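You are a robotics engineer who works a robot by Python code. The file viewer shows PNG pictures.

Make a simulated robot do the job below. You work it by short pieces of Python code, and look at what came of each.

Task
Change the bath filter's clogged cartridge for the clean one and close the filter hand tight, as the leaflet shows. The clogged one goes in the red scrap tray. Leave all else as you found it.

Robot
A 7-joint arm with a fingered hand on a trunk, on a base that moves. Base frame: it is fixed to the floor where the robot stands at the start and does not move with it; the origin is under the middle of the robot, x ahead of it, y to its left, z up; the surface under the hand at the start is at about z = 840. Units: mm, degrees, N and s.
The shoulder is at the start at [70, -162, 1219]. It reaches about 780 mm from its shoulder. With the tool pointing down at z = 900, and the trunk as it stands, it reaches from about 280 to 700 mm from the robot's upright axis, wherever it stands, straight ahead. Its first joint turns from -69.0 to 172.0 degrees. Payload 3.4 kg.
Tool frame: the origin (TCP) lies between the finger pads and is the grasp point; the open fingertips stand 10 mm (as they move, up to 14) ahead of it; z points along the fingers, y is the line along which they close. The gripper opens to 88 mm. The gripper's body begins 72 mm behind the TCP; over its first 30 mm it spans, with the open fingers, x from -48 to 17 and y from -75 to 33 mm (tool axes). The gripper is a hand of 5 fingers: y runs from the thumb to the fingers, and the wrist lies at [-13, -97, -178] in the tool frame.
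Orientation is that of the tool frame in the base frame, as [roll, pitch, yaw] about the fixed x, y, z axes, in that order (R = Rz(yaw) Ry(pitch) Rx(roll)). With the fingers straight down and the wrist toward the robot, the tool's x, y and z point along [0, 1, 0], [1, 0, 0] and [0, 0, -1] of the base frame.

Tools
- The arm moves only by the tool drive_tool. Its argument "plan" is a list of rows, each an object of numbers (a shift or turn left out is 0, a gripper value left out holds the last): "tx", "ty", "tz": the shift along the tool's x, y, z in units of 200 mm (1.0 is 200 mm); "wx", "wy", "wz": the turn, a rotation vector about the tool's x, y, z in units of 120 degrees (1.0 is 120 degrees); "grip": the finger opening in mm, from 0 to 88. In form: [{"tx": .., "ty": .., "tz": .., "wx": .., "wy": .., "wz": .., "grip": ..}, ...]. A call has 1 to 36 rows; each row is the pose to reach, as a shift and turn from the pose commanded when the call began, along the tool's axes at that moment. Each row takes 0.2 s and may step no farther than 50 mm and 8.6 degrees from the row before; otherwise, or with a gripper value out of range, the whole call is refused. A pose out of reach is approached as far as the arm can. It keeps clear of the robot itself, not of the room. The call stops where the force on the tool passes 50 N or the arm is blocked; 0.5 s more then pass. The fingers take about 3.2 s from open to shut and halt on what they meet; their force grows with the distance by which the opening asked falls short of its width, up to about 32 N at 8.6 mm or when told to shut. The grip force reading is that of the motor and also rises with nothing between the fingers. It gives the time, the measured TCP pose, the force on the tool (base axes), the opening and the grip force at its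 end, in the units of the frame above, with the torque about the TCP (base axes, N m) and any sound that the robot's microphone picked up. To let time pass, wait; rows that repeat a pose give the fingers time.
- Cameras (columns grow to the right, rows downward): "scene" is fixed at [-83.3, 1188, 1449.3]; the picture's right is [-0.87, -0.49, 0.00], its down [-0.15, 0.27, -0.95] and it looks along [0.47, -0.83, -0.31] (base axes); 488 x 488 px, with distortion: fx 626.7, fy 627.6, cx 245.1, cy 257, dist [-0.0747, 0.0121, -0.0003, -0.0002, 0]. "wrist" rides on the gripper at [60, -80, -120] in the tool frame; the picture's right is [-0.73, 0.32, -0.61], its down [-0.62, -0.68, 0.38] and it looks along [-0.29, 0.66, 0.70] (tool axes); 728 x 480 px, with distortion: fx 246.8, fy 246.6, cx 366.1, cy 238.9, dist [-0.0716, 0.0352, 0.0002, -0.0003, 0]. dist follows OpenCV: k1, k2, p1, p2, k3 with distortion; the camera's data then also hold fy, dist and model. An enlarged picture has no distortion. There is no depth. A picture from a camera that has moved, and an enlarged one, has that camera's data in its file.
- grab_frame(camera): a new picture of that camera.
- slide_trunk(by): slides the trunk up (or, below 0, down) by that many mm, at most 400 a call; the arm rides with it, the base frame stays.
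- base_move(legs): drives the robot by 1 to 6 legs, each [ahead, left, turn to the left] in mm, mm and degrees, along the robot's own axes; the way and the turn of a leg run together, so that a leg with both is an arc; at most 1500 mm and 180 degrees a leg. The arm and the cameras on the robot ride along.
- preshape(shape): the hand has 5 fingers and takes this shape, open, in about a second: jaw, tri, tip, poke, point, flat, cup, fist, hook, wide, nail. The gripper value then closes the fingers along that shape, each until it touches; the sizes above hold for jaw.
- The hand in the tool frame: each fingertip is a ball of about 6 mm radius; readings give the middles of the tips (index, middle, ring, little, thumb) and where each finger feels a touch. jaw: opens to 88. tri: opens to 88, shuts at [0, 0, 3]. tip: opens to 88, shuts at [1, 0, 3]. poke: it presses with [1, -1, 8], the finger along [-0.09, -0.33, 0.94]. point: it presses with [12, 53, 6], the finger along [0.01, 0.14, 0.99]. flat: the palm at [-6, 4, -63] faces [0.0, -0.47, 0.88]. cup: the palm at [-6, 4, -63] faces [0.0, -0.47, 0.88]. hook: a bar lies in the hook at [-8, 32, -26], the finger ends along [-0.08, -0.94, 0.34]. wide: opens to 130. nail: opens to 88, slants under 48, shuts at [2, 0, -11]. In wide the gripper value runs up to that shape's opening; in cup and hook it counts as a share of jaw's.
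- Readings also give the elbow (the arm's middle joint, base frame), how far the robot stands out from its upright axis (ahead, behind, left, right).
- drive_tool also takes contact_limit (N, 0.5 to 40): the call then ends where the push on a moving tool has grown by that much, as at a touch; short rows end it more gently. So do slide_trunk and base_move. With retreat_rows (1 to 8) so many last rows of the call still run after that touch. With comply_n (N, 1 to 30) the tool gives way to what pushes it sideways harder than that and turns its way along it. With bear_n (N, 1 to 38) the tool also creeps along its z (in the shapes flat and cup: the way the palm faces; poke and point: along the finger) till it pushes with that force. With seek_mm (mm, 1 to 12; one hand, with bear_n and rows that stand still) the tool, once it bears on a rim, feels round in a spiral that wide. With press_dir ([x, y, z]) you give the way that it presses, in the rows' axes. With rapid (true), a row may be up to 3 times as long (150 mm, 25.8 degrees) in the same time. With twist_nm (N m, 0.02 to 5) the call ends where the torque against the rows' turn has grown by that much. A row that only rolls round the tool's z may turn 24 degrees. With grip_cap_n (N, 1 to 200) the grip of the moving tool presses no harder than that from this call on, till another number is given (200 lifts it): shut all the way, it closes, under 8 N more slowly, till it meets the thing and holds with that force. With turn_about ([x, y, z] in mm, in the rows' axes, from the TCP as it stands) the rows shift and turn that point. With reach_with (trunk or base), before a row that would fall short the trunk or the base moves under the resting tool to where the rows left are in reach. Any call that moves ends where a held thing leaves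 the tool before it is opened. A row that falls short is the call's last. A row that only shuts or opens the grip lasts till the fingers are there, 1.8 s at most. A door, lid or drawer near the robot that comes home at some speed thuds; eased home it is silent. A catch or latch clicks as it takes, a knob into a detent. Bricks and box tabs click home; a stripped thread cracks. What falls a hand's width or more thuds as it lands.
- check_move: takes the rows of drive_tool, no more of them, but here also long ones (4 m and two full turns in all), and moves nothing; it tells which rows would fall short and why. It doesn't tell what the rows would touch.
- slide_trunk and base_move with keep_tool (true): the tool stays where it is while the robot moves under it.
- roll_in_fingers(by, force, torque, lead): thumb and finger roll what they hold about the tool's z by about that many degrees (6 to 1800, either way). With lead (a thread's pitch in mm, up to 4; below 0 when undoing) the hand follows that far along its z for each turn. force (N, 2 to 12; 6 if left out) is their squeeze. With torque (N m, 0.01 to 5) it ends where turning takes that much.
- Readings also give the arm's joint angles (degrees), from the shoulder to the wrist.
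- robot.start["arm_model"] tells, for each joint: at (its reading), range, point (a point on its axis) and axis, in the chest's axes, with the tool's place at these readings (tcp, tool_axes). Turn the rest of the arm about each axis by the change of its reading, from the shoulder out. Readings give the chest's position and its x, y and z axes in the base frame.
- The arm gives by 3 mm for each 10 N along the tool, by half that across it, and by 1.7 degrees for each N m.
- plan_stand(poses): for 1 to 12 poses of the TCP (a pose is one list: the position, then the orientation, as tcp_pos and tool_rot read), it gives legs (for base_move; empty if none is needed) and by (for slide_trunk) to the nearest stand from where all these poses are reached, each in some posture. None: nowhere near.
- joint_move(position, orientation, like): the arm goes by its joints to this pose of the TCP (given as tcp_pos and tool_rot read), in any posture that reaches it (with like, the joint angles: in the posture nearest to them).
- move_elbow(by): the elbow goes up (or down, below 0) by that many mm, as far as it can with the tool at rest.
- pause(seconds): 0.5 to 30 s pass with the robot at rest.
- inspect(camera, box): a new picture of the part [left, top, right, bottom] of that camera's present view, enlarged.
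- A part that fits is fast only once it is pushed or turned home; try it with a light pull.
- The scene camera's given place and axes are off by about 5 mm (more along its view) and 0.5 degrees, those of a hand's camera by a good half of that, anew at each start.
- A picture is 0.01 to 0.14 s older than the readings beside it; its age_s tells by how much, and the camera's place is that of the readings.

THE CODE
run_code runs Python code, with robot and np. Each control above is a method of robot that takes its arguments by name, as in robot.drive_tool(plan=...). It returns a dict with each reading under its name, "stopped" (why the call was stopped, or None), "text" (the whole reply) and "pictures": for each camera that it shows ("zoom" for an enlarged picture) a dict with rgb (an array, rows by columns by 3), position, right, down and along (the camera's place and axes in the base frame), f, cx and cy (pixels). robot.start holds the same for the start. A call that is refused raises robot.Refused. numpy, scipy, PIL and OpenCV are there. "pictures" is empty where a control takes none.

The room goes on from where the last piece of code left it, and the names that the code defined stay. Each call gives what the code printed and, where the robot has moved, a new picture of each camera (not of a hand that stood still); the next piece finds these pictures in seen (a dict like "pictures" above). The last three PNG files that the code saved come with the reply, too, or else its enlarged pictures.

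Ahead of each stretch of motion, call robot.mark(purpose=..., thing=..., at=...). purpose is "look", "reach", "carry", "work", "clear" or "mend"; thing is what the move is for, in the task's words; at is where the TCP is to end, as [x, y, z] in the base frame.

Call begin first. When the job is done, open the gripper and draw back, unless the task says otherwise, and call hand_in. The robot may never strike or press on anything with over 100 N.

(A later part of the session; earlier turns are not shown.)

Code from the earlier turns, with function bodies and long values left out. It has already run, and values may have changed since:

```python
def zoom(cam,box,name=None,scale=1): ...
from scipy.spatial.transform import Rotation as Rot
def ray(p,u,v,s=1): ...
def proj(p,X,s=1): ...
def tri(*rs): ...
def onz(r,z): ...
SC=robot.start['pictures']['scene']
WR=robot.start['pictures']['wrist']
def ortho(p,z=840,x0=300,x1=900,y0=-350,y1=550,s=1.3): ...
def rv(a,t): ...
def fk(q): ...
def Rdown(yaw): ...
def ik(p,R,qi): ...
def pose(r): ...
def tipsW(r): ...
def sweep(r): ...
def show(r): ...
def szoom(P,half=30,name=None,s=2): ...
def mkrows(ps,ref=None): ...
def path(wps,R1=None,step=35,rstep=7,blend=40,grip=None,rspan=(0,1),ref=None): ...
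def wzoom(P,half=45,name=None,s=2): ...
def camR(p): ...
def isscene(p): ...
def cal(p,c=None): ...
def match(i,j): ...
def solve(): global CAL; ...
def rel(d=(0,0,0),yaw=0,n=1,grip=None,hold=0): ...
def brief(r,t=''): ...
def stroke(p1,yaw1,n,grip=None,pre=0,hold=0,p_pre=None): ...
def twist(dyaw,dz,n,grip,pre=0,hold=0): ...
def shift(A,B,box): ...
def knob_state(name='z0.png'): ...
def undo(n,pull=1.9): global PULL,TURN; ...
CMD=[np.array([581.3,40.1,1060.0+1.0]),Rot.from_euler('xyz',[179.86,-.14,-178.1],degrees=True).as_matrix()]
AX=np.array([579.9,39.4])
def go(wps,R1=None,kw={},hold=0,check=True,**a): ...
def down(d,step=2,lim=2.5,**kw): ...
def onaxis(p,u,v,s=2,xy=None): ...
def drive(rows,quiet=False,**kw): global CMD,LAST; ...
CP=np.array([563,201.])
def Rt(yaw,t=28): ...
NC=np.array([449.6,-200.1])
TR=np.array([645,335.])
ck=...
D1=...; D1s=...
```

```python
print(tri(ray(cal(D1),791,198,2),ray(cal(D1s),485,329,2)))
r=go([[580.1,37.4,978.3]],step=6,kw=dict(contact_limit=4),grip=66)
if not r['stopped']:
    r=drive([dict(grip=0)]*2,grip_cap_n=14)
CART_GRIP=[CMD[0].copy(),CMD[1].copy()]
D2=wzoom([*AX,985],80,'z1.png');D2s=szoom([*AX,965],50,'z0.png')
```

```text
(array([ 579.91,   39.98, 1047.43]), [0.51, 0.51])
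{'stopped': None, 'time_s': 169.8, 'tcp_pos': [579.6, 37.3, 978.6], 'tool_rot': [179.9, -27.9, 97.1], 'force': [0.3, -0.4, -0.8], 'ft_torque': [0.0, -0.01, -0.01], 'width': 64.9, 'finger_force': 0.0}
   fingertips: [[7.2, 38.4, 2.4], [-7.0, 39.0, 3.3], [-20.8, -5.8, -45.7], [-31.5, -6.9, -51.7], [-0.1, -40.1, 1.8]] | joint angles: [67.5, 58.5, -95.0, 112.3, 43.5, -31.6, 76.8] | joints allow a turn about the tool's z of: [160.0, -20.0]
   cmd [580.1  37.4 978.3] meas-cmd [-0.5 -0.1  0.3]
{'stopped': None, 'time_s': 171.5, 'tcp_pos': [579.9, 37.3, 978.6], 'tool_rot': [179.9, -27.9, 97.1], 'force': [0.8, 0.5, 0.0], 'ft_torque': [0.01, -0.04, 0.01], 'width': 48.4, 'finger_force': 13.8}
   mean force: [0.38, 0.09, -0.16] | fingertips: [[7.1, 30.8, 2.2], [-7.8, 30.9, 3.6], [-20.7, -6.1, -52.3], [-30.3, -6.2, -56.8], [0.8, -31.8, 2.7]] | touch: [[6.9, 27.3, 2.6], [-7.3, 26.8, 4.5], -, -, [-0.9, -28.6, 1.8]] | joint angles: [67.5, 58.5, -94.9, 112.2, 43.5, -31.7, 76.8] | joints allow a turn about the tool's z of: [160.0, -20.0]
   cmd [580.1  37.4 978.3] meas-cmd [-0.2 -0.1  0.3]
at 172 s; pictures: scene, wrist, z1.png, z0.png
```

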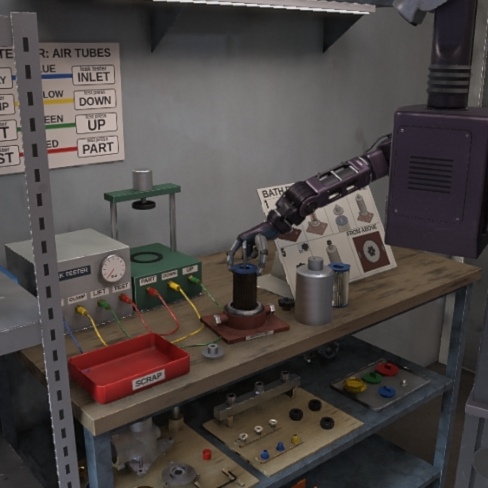

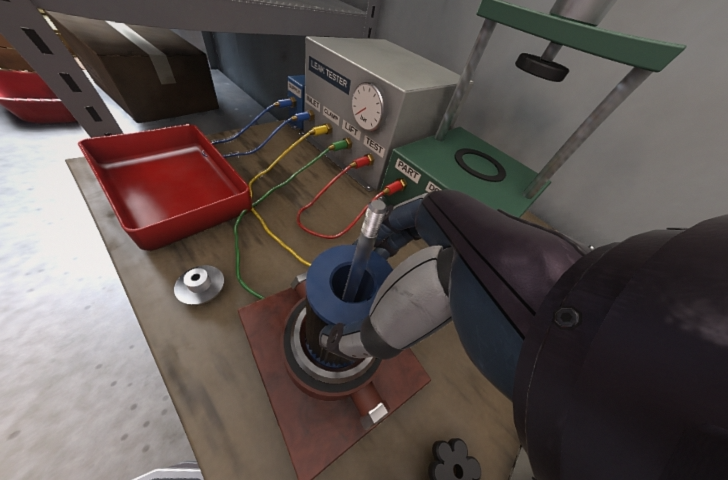

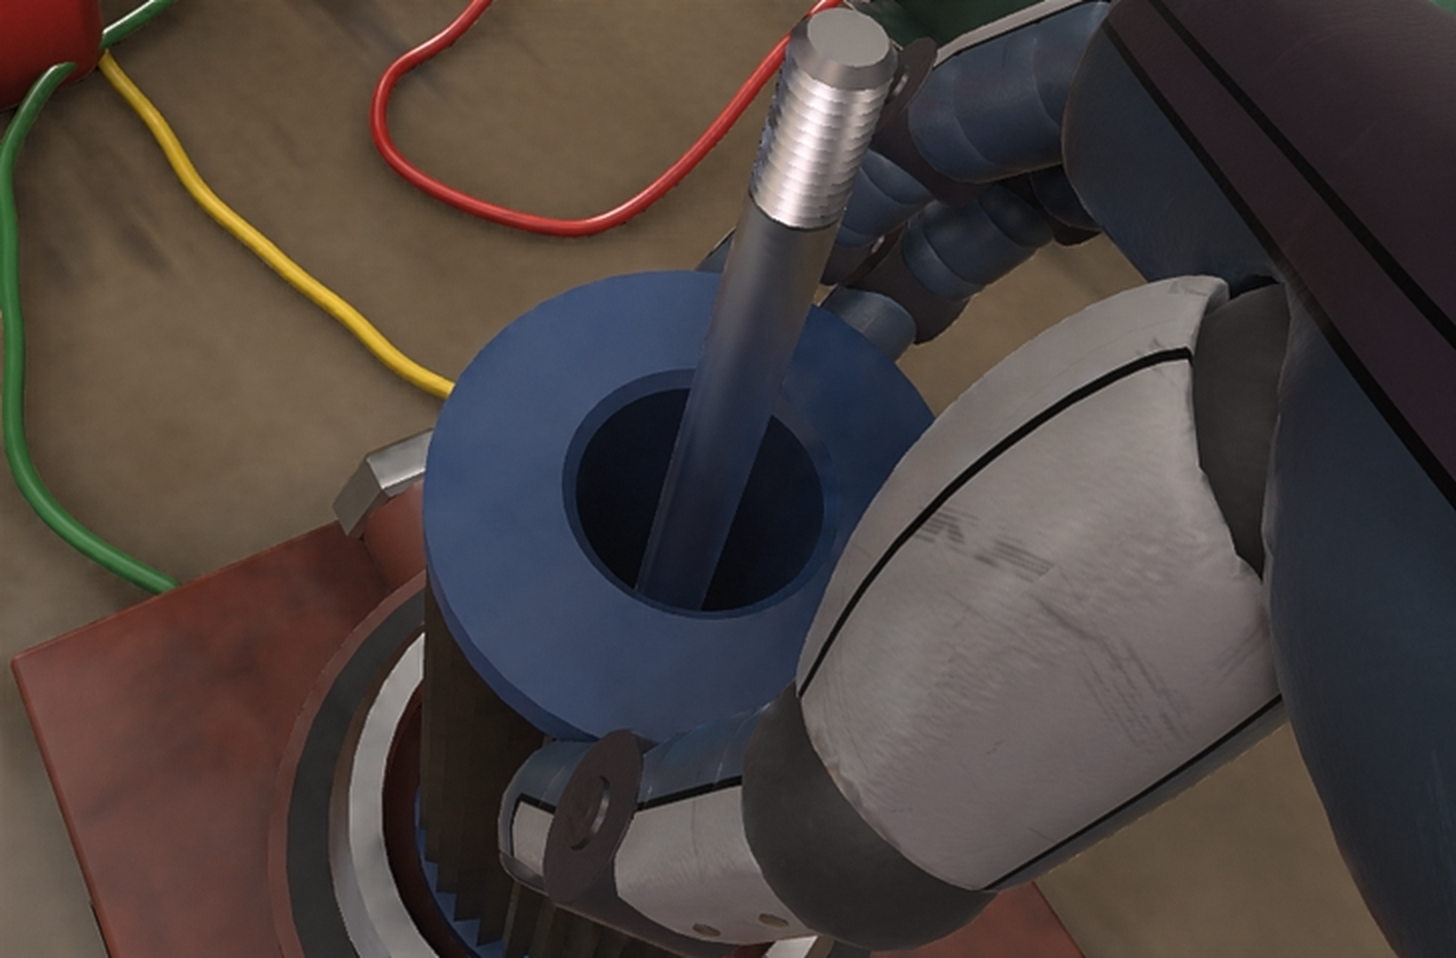

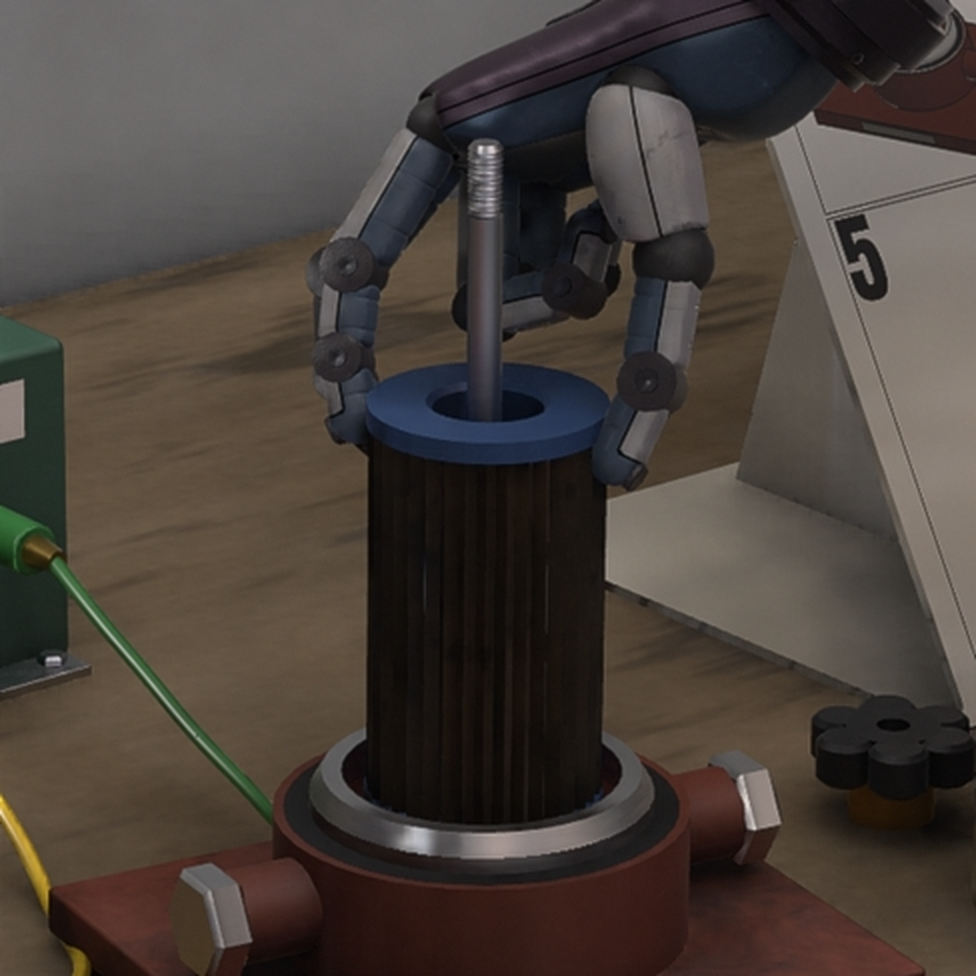

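```python
robot.mark(purpose='carry',thing='clogged cartridge',at=[*TR,937])
xy=CMD[0][:2].copy()+[.4,.1]
r=go([[*xy,1005]],step=7,kw=dict(contact_limit=9))
D3s=szoom([*AX,965],50,'z2.png');dd=shift(D2s,D3s,(185,205,300,240));print(dd)
if not r['stopped'] and r['width']>44 and dd[1]<-48:
    r=go([[*xy,1175],[*TR,1150],[*TR,950]],blend=[22,90],step=34)
    D4=wzoom([*TR,900],120,'z1.png');D4s=szoom([*TR,900],70,'z0.png')
```

```text
{'stopped': None, 'time_s': 173.3, 'tcp_pos': [580.3, 36.7, 1004.5], 'tool_rot': [-180.0, -27.9, 97.1], 'force': [0.4, 0.8, -0.9], 'ft_torque': [0.01, 0.01, 0.05], 'width': 48.4, 'finger_force': 14.1}
   fingertips: [[7.1, 30.8, 2.2], [-7.8, 30.9, 3.6], [-21.0, -3.9, -54.3], [-31.3, -3.5, -58.4], [-0.2, -30.5, 3.4]] | touch: [[6.9, 26.7, 2.6], [-7.0, 26.1, 4.1], -, -, [0.5, -28.2, 3.6]] | joint angles: [70.9, 59.8, -94.3, 115.0, 47.8, -34.5, 75.3] | joints allow a turn about the tool's z of: [150.0, -20.0]
   cmd [ 580.5   37.5 1005. ] meas-cmd [-0.2 -0.8 -0.5]
(np.float32(0.37394714), np.float32(-53.699768), 0.9761930108070374)
{'stopped': None, 'time_s': 178.0, 'tcp_pos': [645.7, 336.8, 948.9], 'tool_rot': [-180.0, -27.9, 97.1], 'force': [-0.5, -0.7, -1.8], 'ft_torque': [-0.02, -0.02, -0.01], 'width': 47.6, 'finger_force': 14.0}
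   fingertips: [[7.0, 30.2, 2.7], [-8.0, 29.9, 2.8], [-21.0, -3.9, -54.3], [-31.3, -3.5, -58.4], [0.6, -32.2, 3.1]] | touch: [[6.1, 26.6, 3.2], [-6.6, 27.4, 3.9], -, -, [0.4, -28.2, 2.3]] | joint angles: [69.8, 3.0, -99.1, 71.7, 36.4, -40.8, 96.0] | joints allow a turn about the tool's z of: [70.0, -80.0]
   cmd [645. 335. 950.] meas-cmd [ 0.7  1.8 -1.1]
at 178 s; pictures: scene, wrist, z2.png, z1.png, z0.png
```

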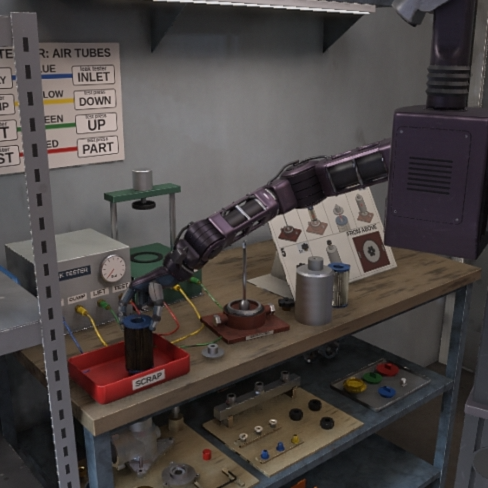

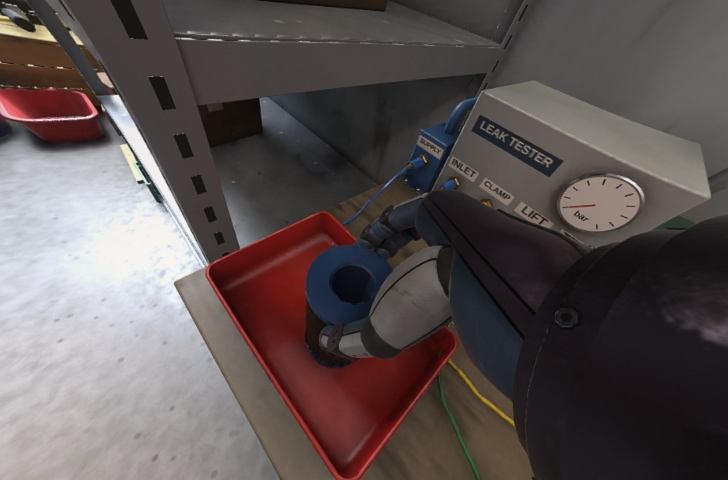

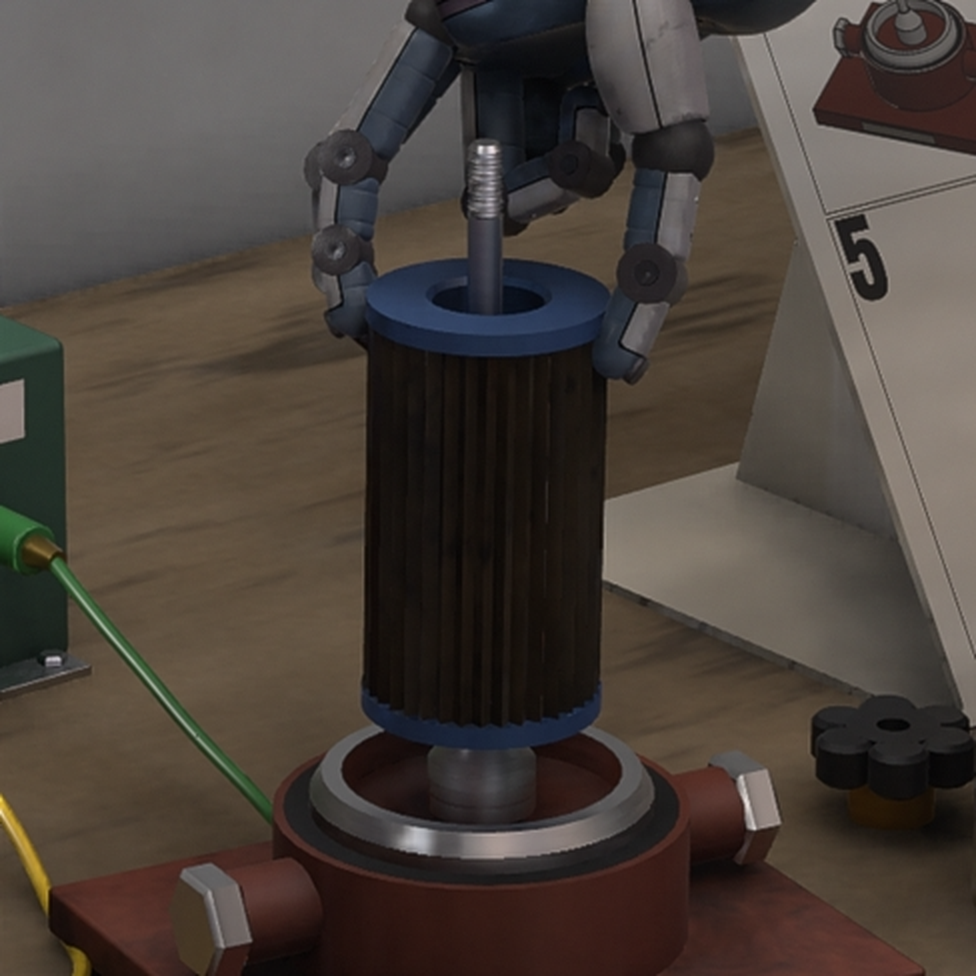

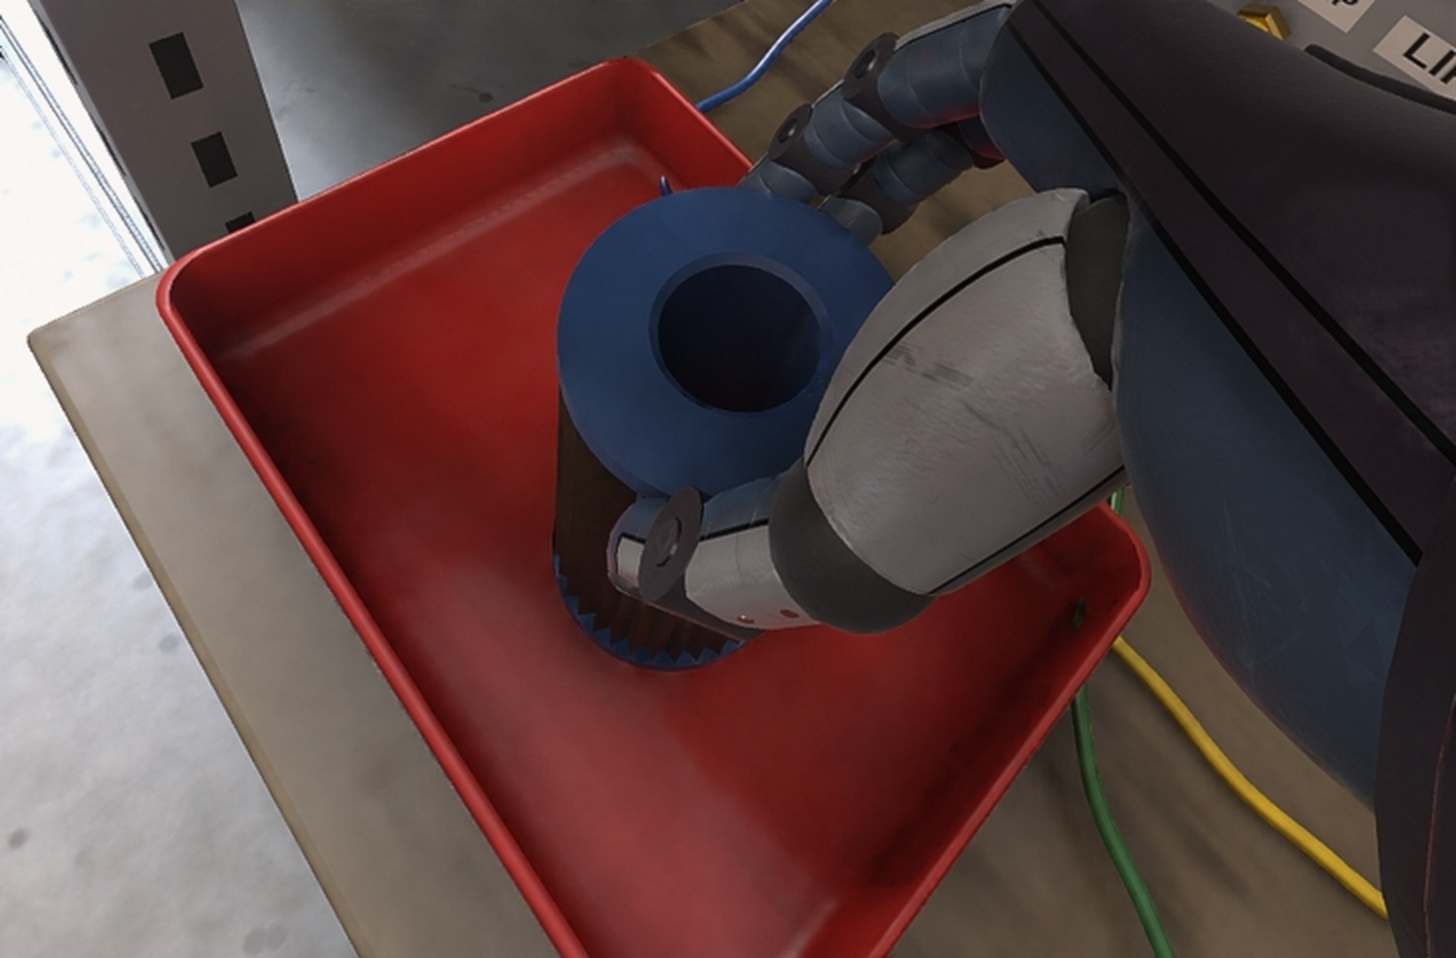

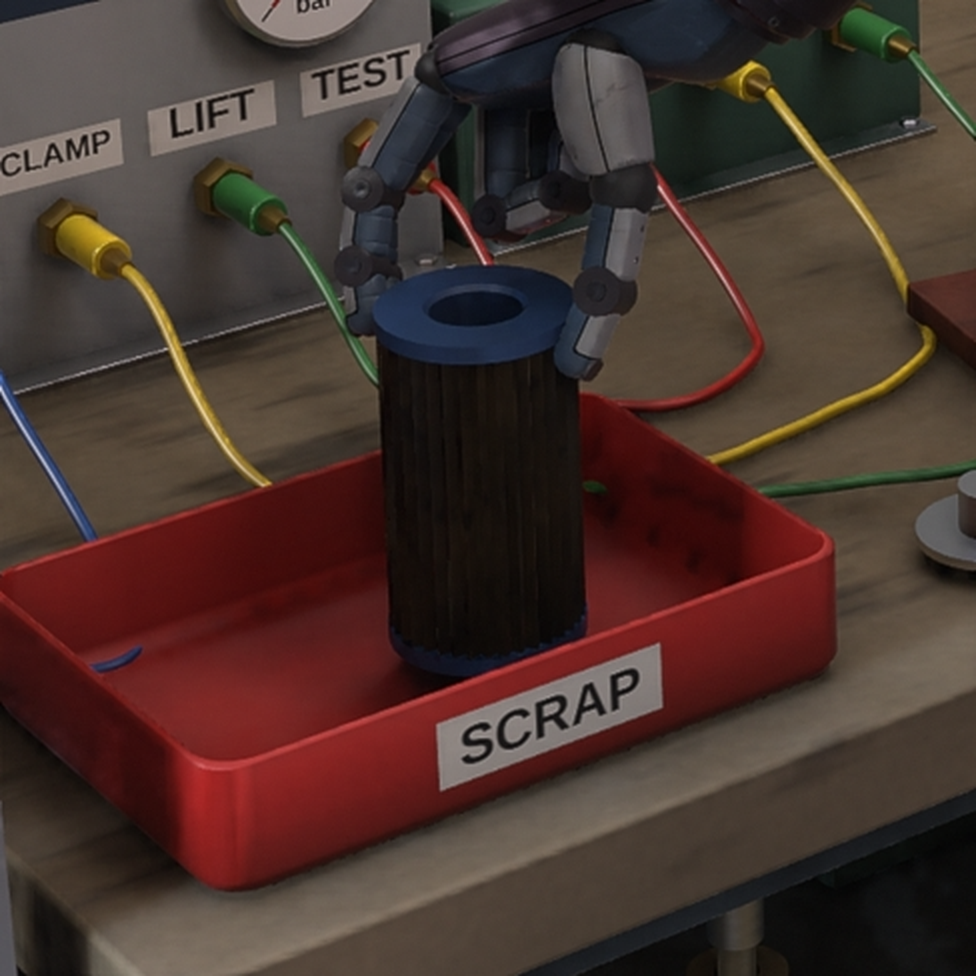

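```python
def down(d,step=2,lim=2.5,**kw):
    n=int(np.ceil(d/step));return drive(mkrows([(CMD[0]-[0,0,d*(i+1)/n],CMD[1],None) for i in range(n)],CMD),contact_limit=lim,**kw)
EMPTY=szoom([*AX,915],35,'z2.png')
r=down(20,step=2.5,lim=3)
if r['stopped']:
    robot.mark(purpose='clear',thing='clogged cartridge',at=[*TR,1000])
    r=drive([dict(grip=72)])
    robot.mark(purpose='reach',thing='clean cartridge',at=[*NC,933])
    r=go([[*TR,1110],[*NC,1110],[NC[0],NC[1]-1.5,965]],Rt(80),blend=[110,60],step=42,rspan=(.3,.85))
    E1=wzoom([*NC,940],80,'z1.png');E1s=szoom([*NC,950],35,'z0.png')
```

```text
{'stopped': "stopped in row 7: the force on the tool changed by as much as was asked; the commanded pose now lies on the row's line, as far along as the tool got", 'time_s': 180.0, 'tcp_pos': [645.0, 334.4, 937.2], 'tool_rot': [-180.0, -27.8, 97.1], 'force': [-0.3, 0.4, -0.6], 'ft_torque': [0.01, -0.01, 0.0], 'width': 48.0, 'finger_force': 13.9}
   fingertips: [[7.0, 30.2, 2.7], [-8.0, 29.9, 2.8], [-21.0, -3.9, -54.3], [-31.3, -3.5, -58.4], [0.6, -32.2, 3.1]] | touch: [[6.7, 27.7, 3.2], [-6.9, 26.2, 4.5], -, -, [-0.2, -28.5, 2.3]] | joint angles: [68.1, 2.5, -99.0, 69.8, 35.3, -39.7, 95.7] | joints allow a turn about the tool's z of: [60.0, -70.0] | stopped in row 7: the force on the tool changed by as much as was asked; the commanded pose now lies on the row's line, as far along as the tool got
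   cmd [645.  335.  937.2] meas-cmd [ 0.  -0.6  0. ]
{'stopped': None, 'time_s': 181.3, 'tcp_pos': [645.0, 334.4, 937.4], 'tool_rot': [-180.0, -27.8, 97.1], 'force': [0.3, -0.2, 0.6], 'ft_torque': [0.03, -0.04, -0.02], 'width': 73.8, 'finger_force': 0.0}
   mean force: [0.12, 0.04, -0.05] | fingertips: [[8.1, 41.8, 4.0], [-7.1, 42.5, 3.4], [-21.5, -5.8, -48.9], [-31.3, -5.9, -54.5], [0.2, -42.9, 2.3]] | joint angles: [68.1, 2.5, -99.0, 69.8, 35.3, -39.7, 95.7] | joints allow a turn about the tool's z of: [60.0, -70.0]
   cmd [645.  335.  937.2] meas-cmd [ 0.  -0.6  0.2]
{'stopped': None, 'time_s': 187.1, 'tcp_pos': [449.6, -200.7, 965.7], 'tool_rot': [-180.0, -28.1, 79.8], 'force': [0.3, 0.2, 0.1], 'ft_torque': [0.02, -0.01, 0.0], 'width': 73.6, 'finger_force': 0.0}
   fingertips: [[8.2, 40.9, 3.7], [-7.1, 42.5, 3.4], [-21.2, -5.4, -45.8], [-30.8, -6.0, -52.5], [0.2, -42.9, 2.3]] | joint angles: [79.4, 100.1, -120.0, 114.9, 79.9, -8.0, 32.7] | joints allow a turn about the tool's z of: [0.0, 0.0]
   cmd [ 449.6 -201.6  965. ] meas-cmd [-0.   0.9  0.7]
at 187 s; pictures: scene, wrist, z2.png, z1.png, z0.png
```

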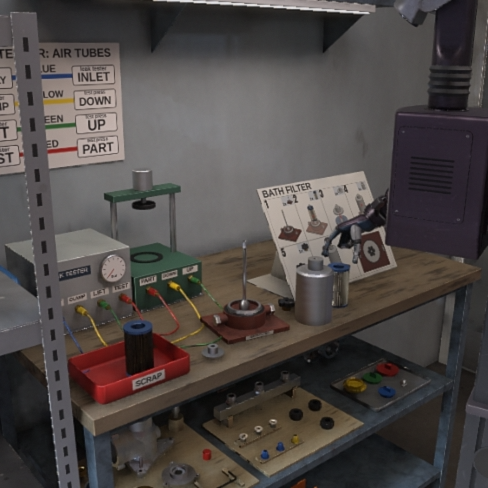

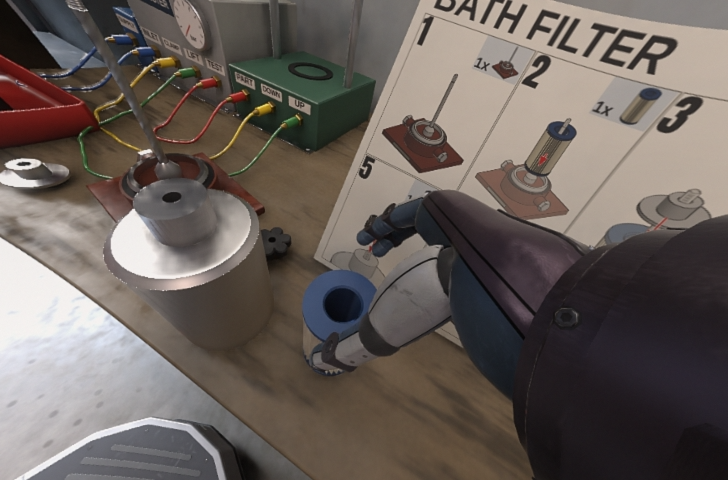

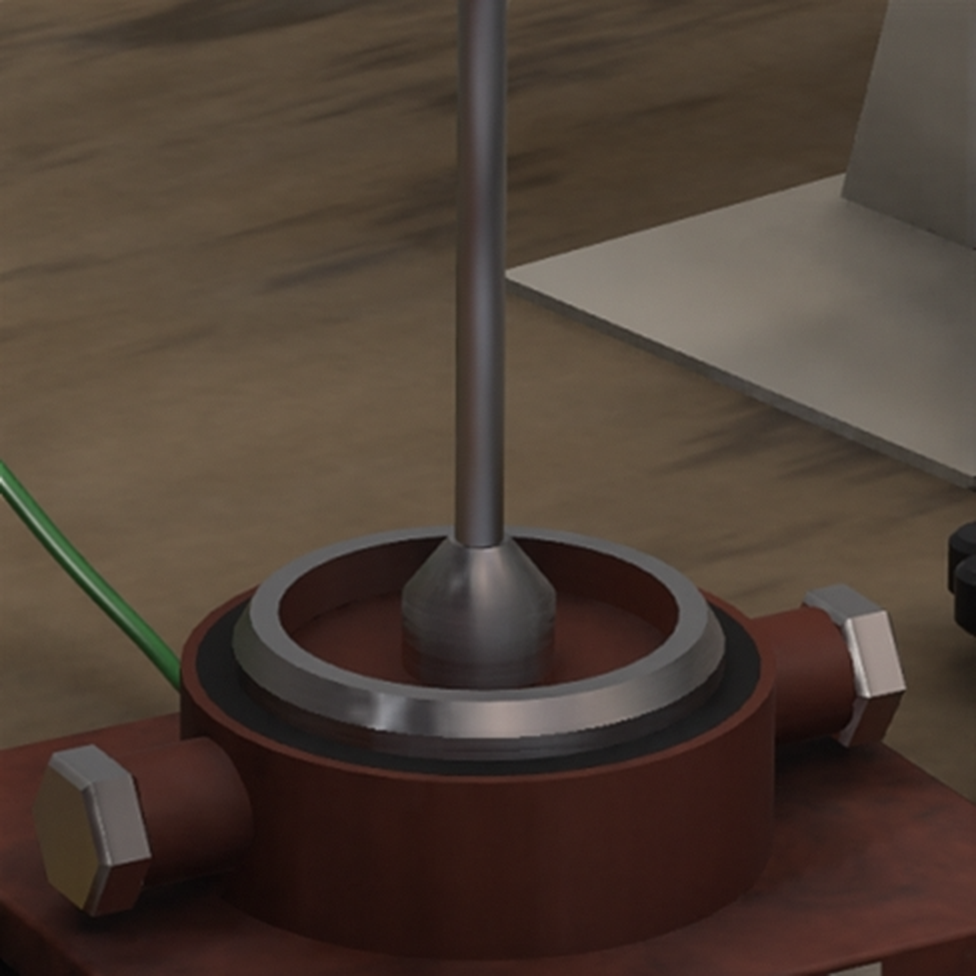

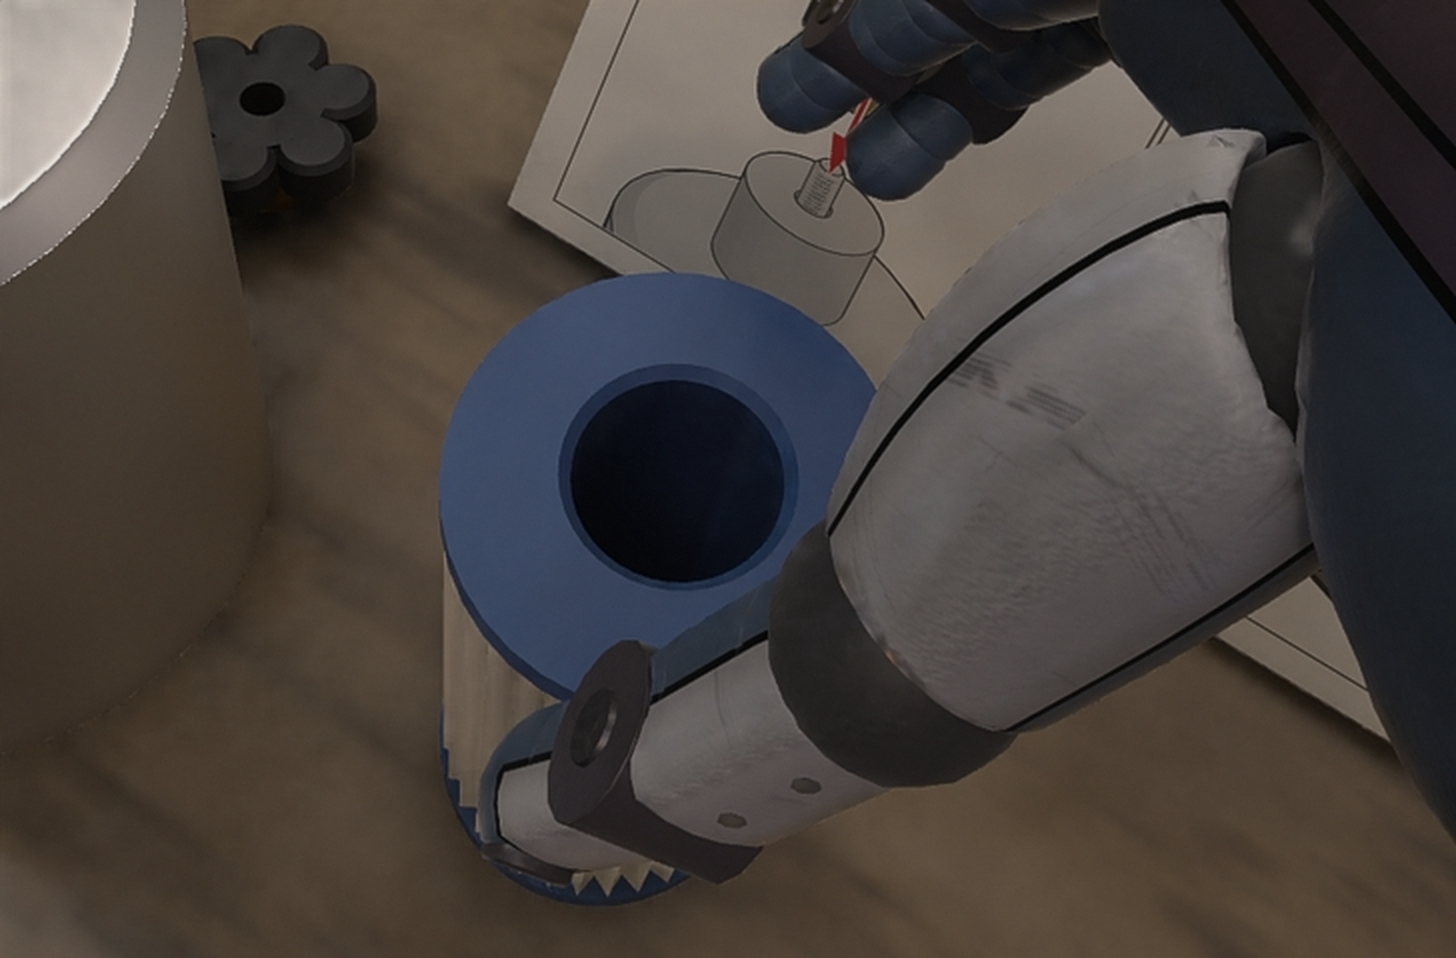

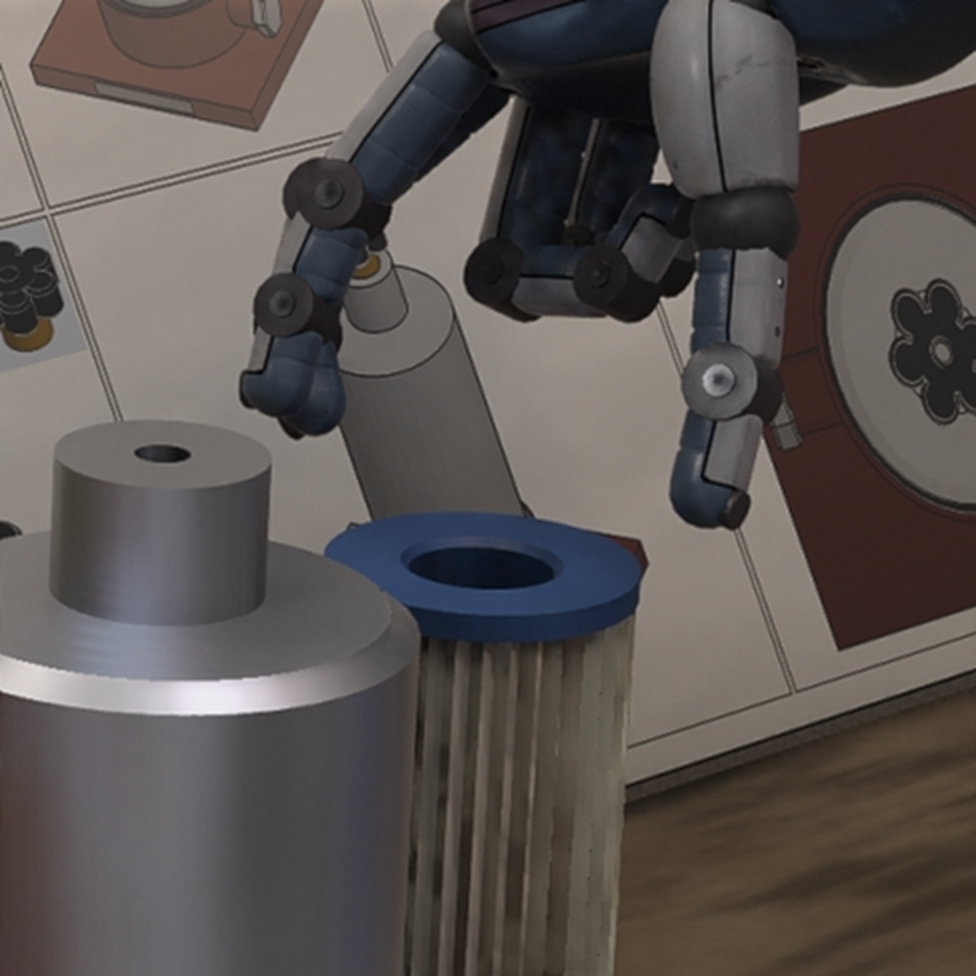

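```python
X,e=tri(ray(cal(E1),678,474,2),ray(cal(E1s),482,562,2));print(X,e)
Xo,e=tri(ray(cal(D2),700,490,2),ray(cal(D2s),488,402,2));print('old in grip',Xo,e)
off=Rot.from_euler('z',-17,degrees=True).apply([.4,-1.9,0])
G=np.array([X[0]+off[0],X[1]+off[1]-.3,933.0]);print(G)
r=go([G],step=7,kw=dict(contact_limit=4),grip=66)
if not r['stopped']:
    r=drive([dict(grip=0)]*2,grip_cap_n=14)
E2=wzoom([*NC,940],80,'z1.png');E2s=szoom([*NC,920],45,'z0.png')
```

```text
[ 447.4  -196.63  940.06] [0.74, 0.74]
old in grip [578.85  39.18 984.97] [0.01, 0.01]
[ 447.23 -198.86  933.  ]
{'stopped': None, 'time_s': 189.2, 'tcp_pos': [447.1, -199.1, 932.4], 'tool_rot': [-179.9, -28.1, 79.8], 'force': [-0.3, 0.5, -1.1], 'ft_torque': [0.02, -0.02, 0.02], 'width': 68.6, 'finger_force': 0.0}
   fingertips: [[8.3, 38.4, 4.2], [-8.1, 38.2, 2.6], [-20.7, -5.9, -47.5], [-30.8, -6.0, -52.5], [-0.5, -40.9, 2.7]] | joint angles: [95.9, 97.3, -141.5, 111.3, 60.4, -3.6, 50.2] | joints allow a turn about the tool's z of: [0.0, 0.0]
   cmd [ 447.23 -198.86  933.  ] meas-cmd [-0.13 -0.24 -0.6 ]
{'stopped': None, 'time_s': 191.1, 'tcp_pos': [447.1, -199.2, 932.3], 'tool_rot': [-179.9, -28.1, 79.8], 'force': [0.6, 0.9, -0.1], 'ft_torque': [0.02, -0.01, -0.01], 'width': 49.0, 'finger_force': 14.5}
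   mean force: [0.05, -0.18, -0.14] | fingertips: [[7.7, 28.5, 3.5], [-7.1, 28.0, 3.2], [-21.4, -6.3, -51.8], [-30.1, -6.3, -55.8], [0.6, -34.0, 2.5]] | touch: [[7.2, 24.8, 3.8], [-6.6, 25.2, 4.3], -, -, [0.8, -30.4, 2.3]] | joint angles: [95.9, 97.3, -141.5, 111.3, 60.5, -3.6, 50.2] | joints allow a turn about the tool's z of: [0.0, 0.0]
   cmd [ 447.23 -198.86  933.  ] meas-cmd [-0.13 -0.34 -0.7 ]
at 191 s; pictures: scene, wrist, z1.png, z0.png
```

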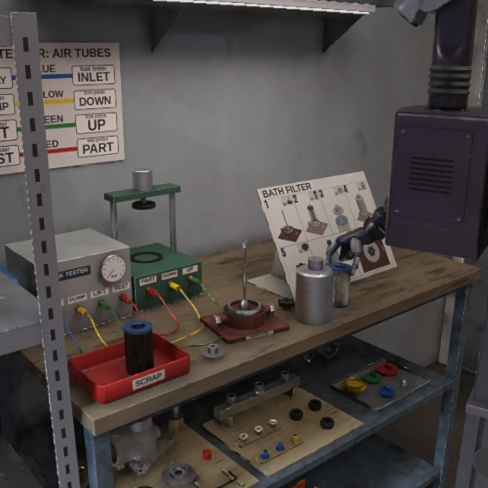

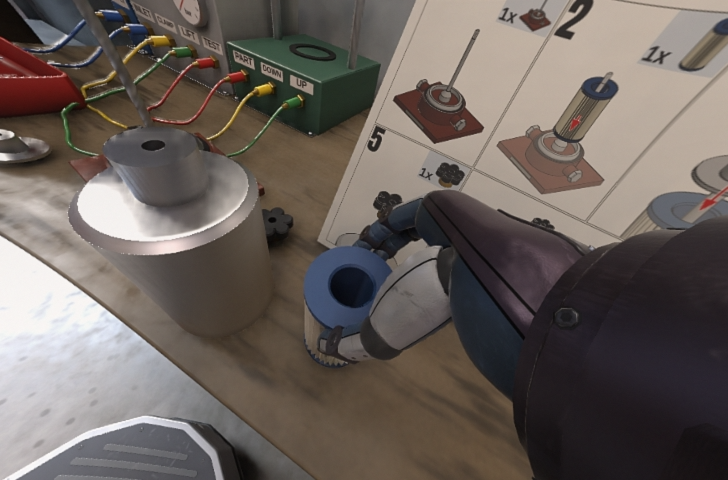

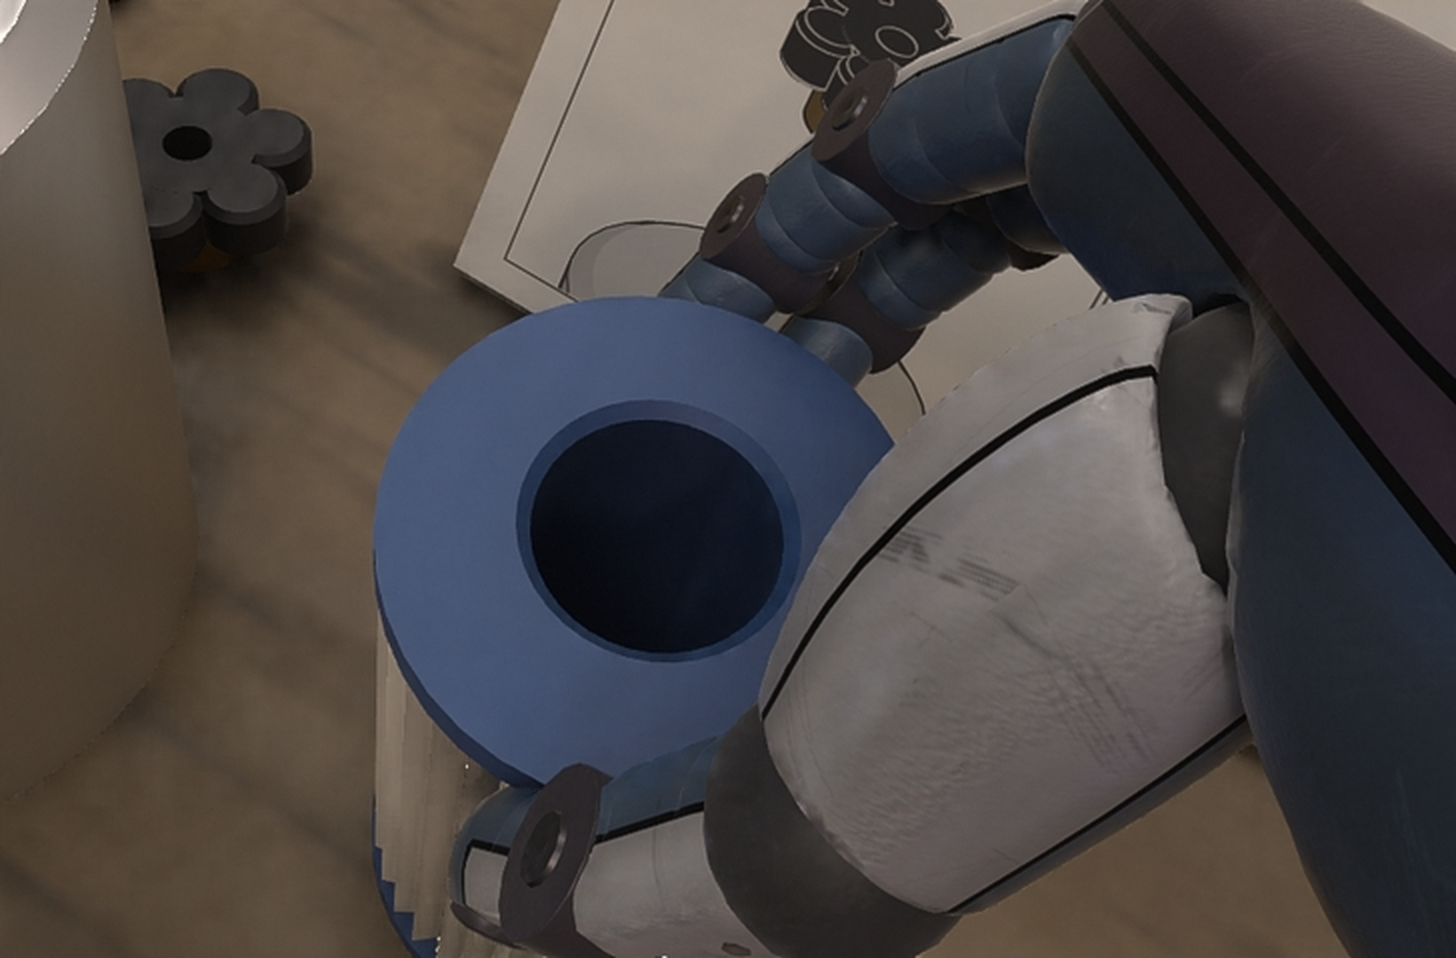

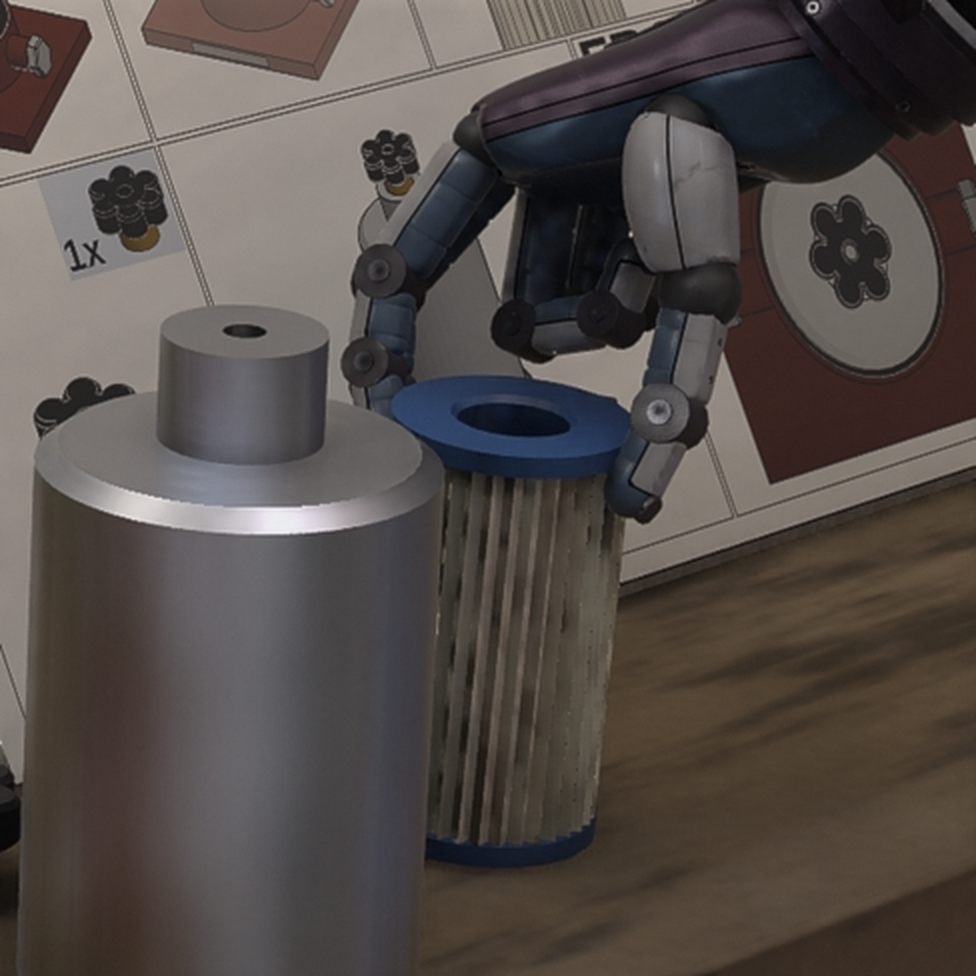

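```python
robot.mark(purpose='carry',thing='clean cartridge',at=[582,38,978])
xy=CMD[0][:2].copy()
r=go([[*xy,1175],[582,38,1175],[582,38,1152]],Rt(97),blend=[70,14],step=34,rspan=(.35,.9))
E3=wzoom([*AX,1100],80,'z1.png');E3s=szoom([*AX,1095],38,'z0.png')
```

```text
{'stopped': None, 'time_s': 195.7, 'tcp_pos': [580.0, 37.7, 1152.2], 'tool_rot': [180.0, -28.2, 96.6], 'force': [-0.3, -0.5, -1.2], 'ft_torque': [0.0, 0.02, -0.01], 'width': 49.1, 'finger_force': 14.7}
   fingertips: [[7.7, 28.5, 3.5], [-7.1, 28.0, 3.2], [-20.9, -3.7, -55.3], [-31.6, -5.1, -59.0], [0.6, -34.0, 2.5]] | touch: [[6.8, 24.2, 3.3], [-5.9, 24.8, 4.0], -, -, [0.0, -30.0, 2.2]] | joint angles: [80.9, 62.4, -75.9, 121.6, 72.3, -54.9, 66.0] | joints allow a turn about the tool's z of: [120.0, -100.0]
   cmd [ 582.   38. 1152.] meas-cmd [-2.  -0.3  0.2]
at 196 s; pictures: scene, wrist, z1.png, z0.png
```

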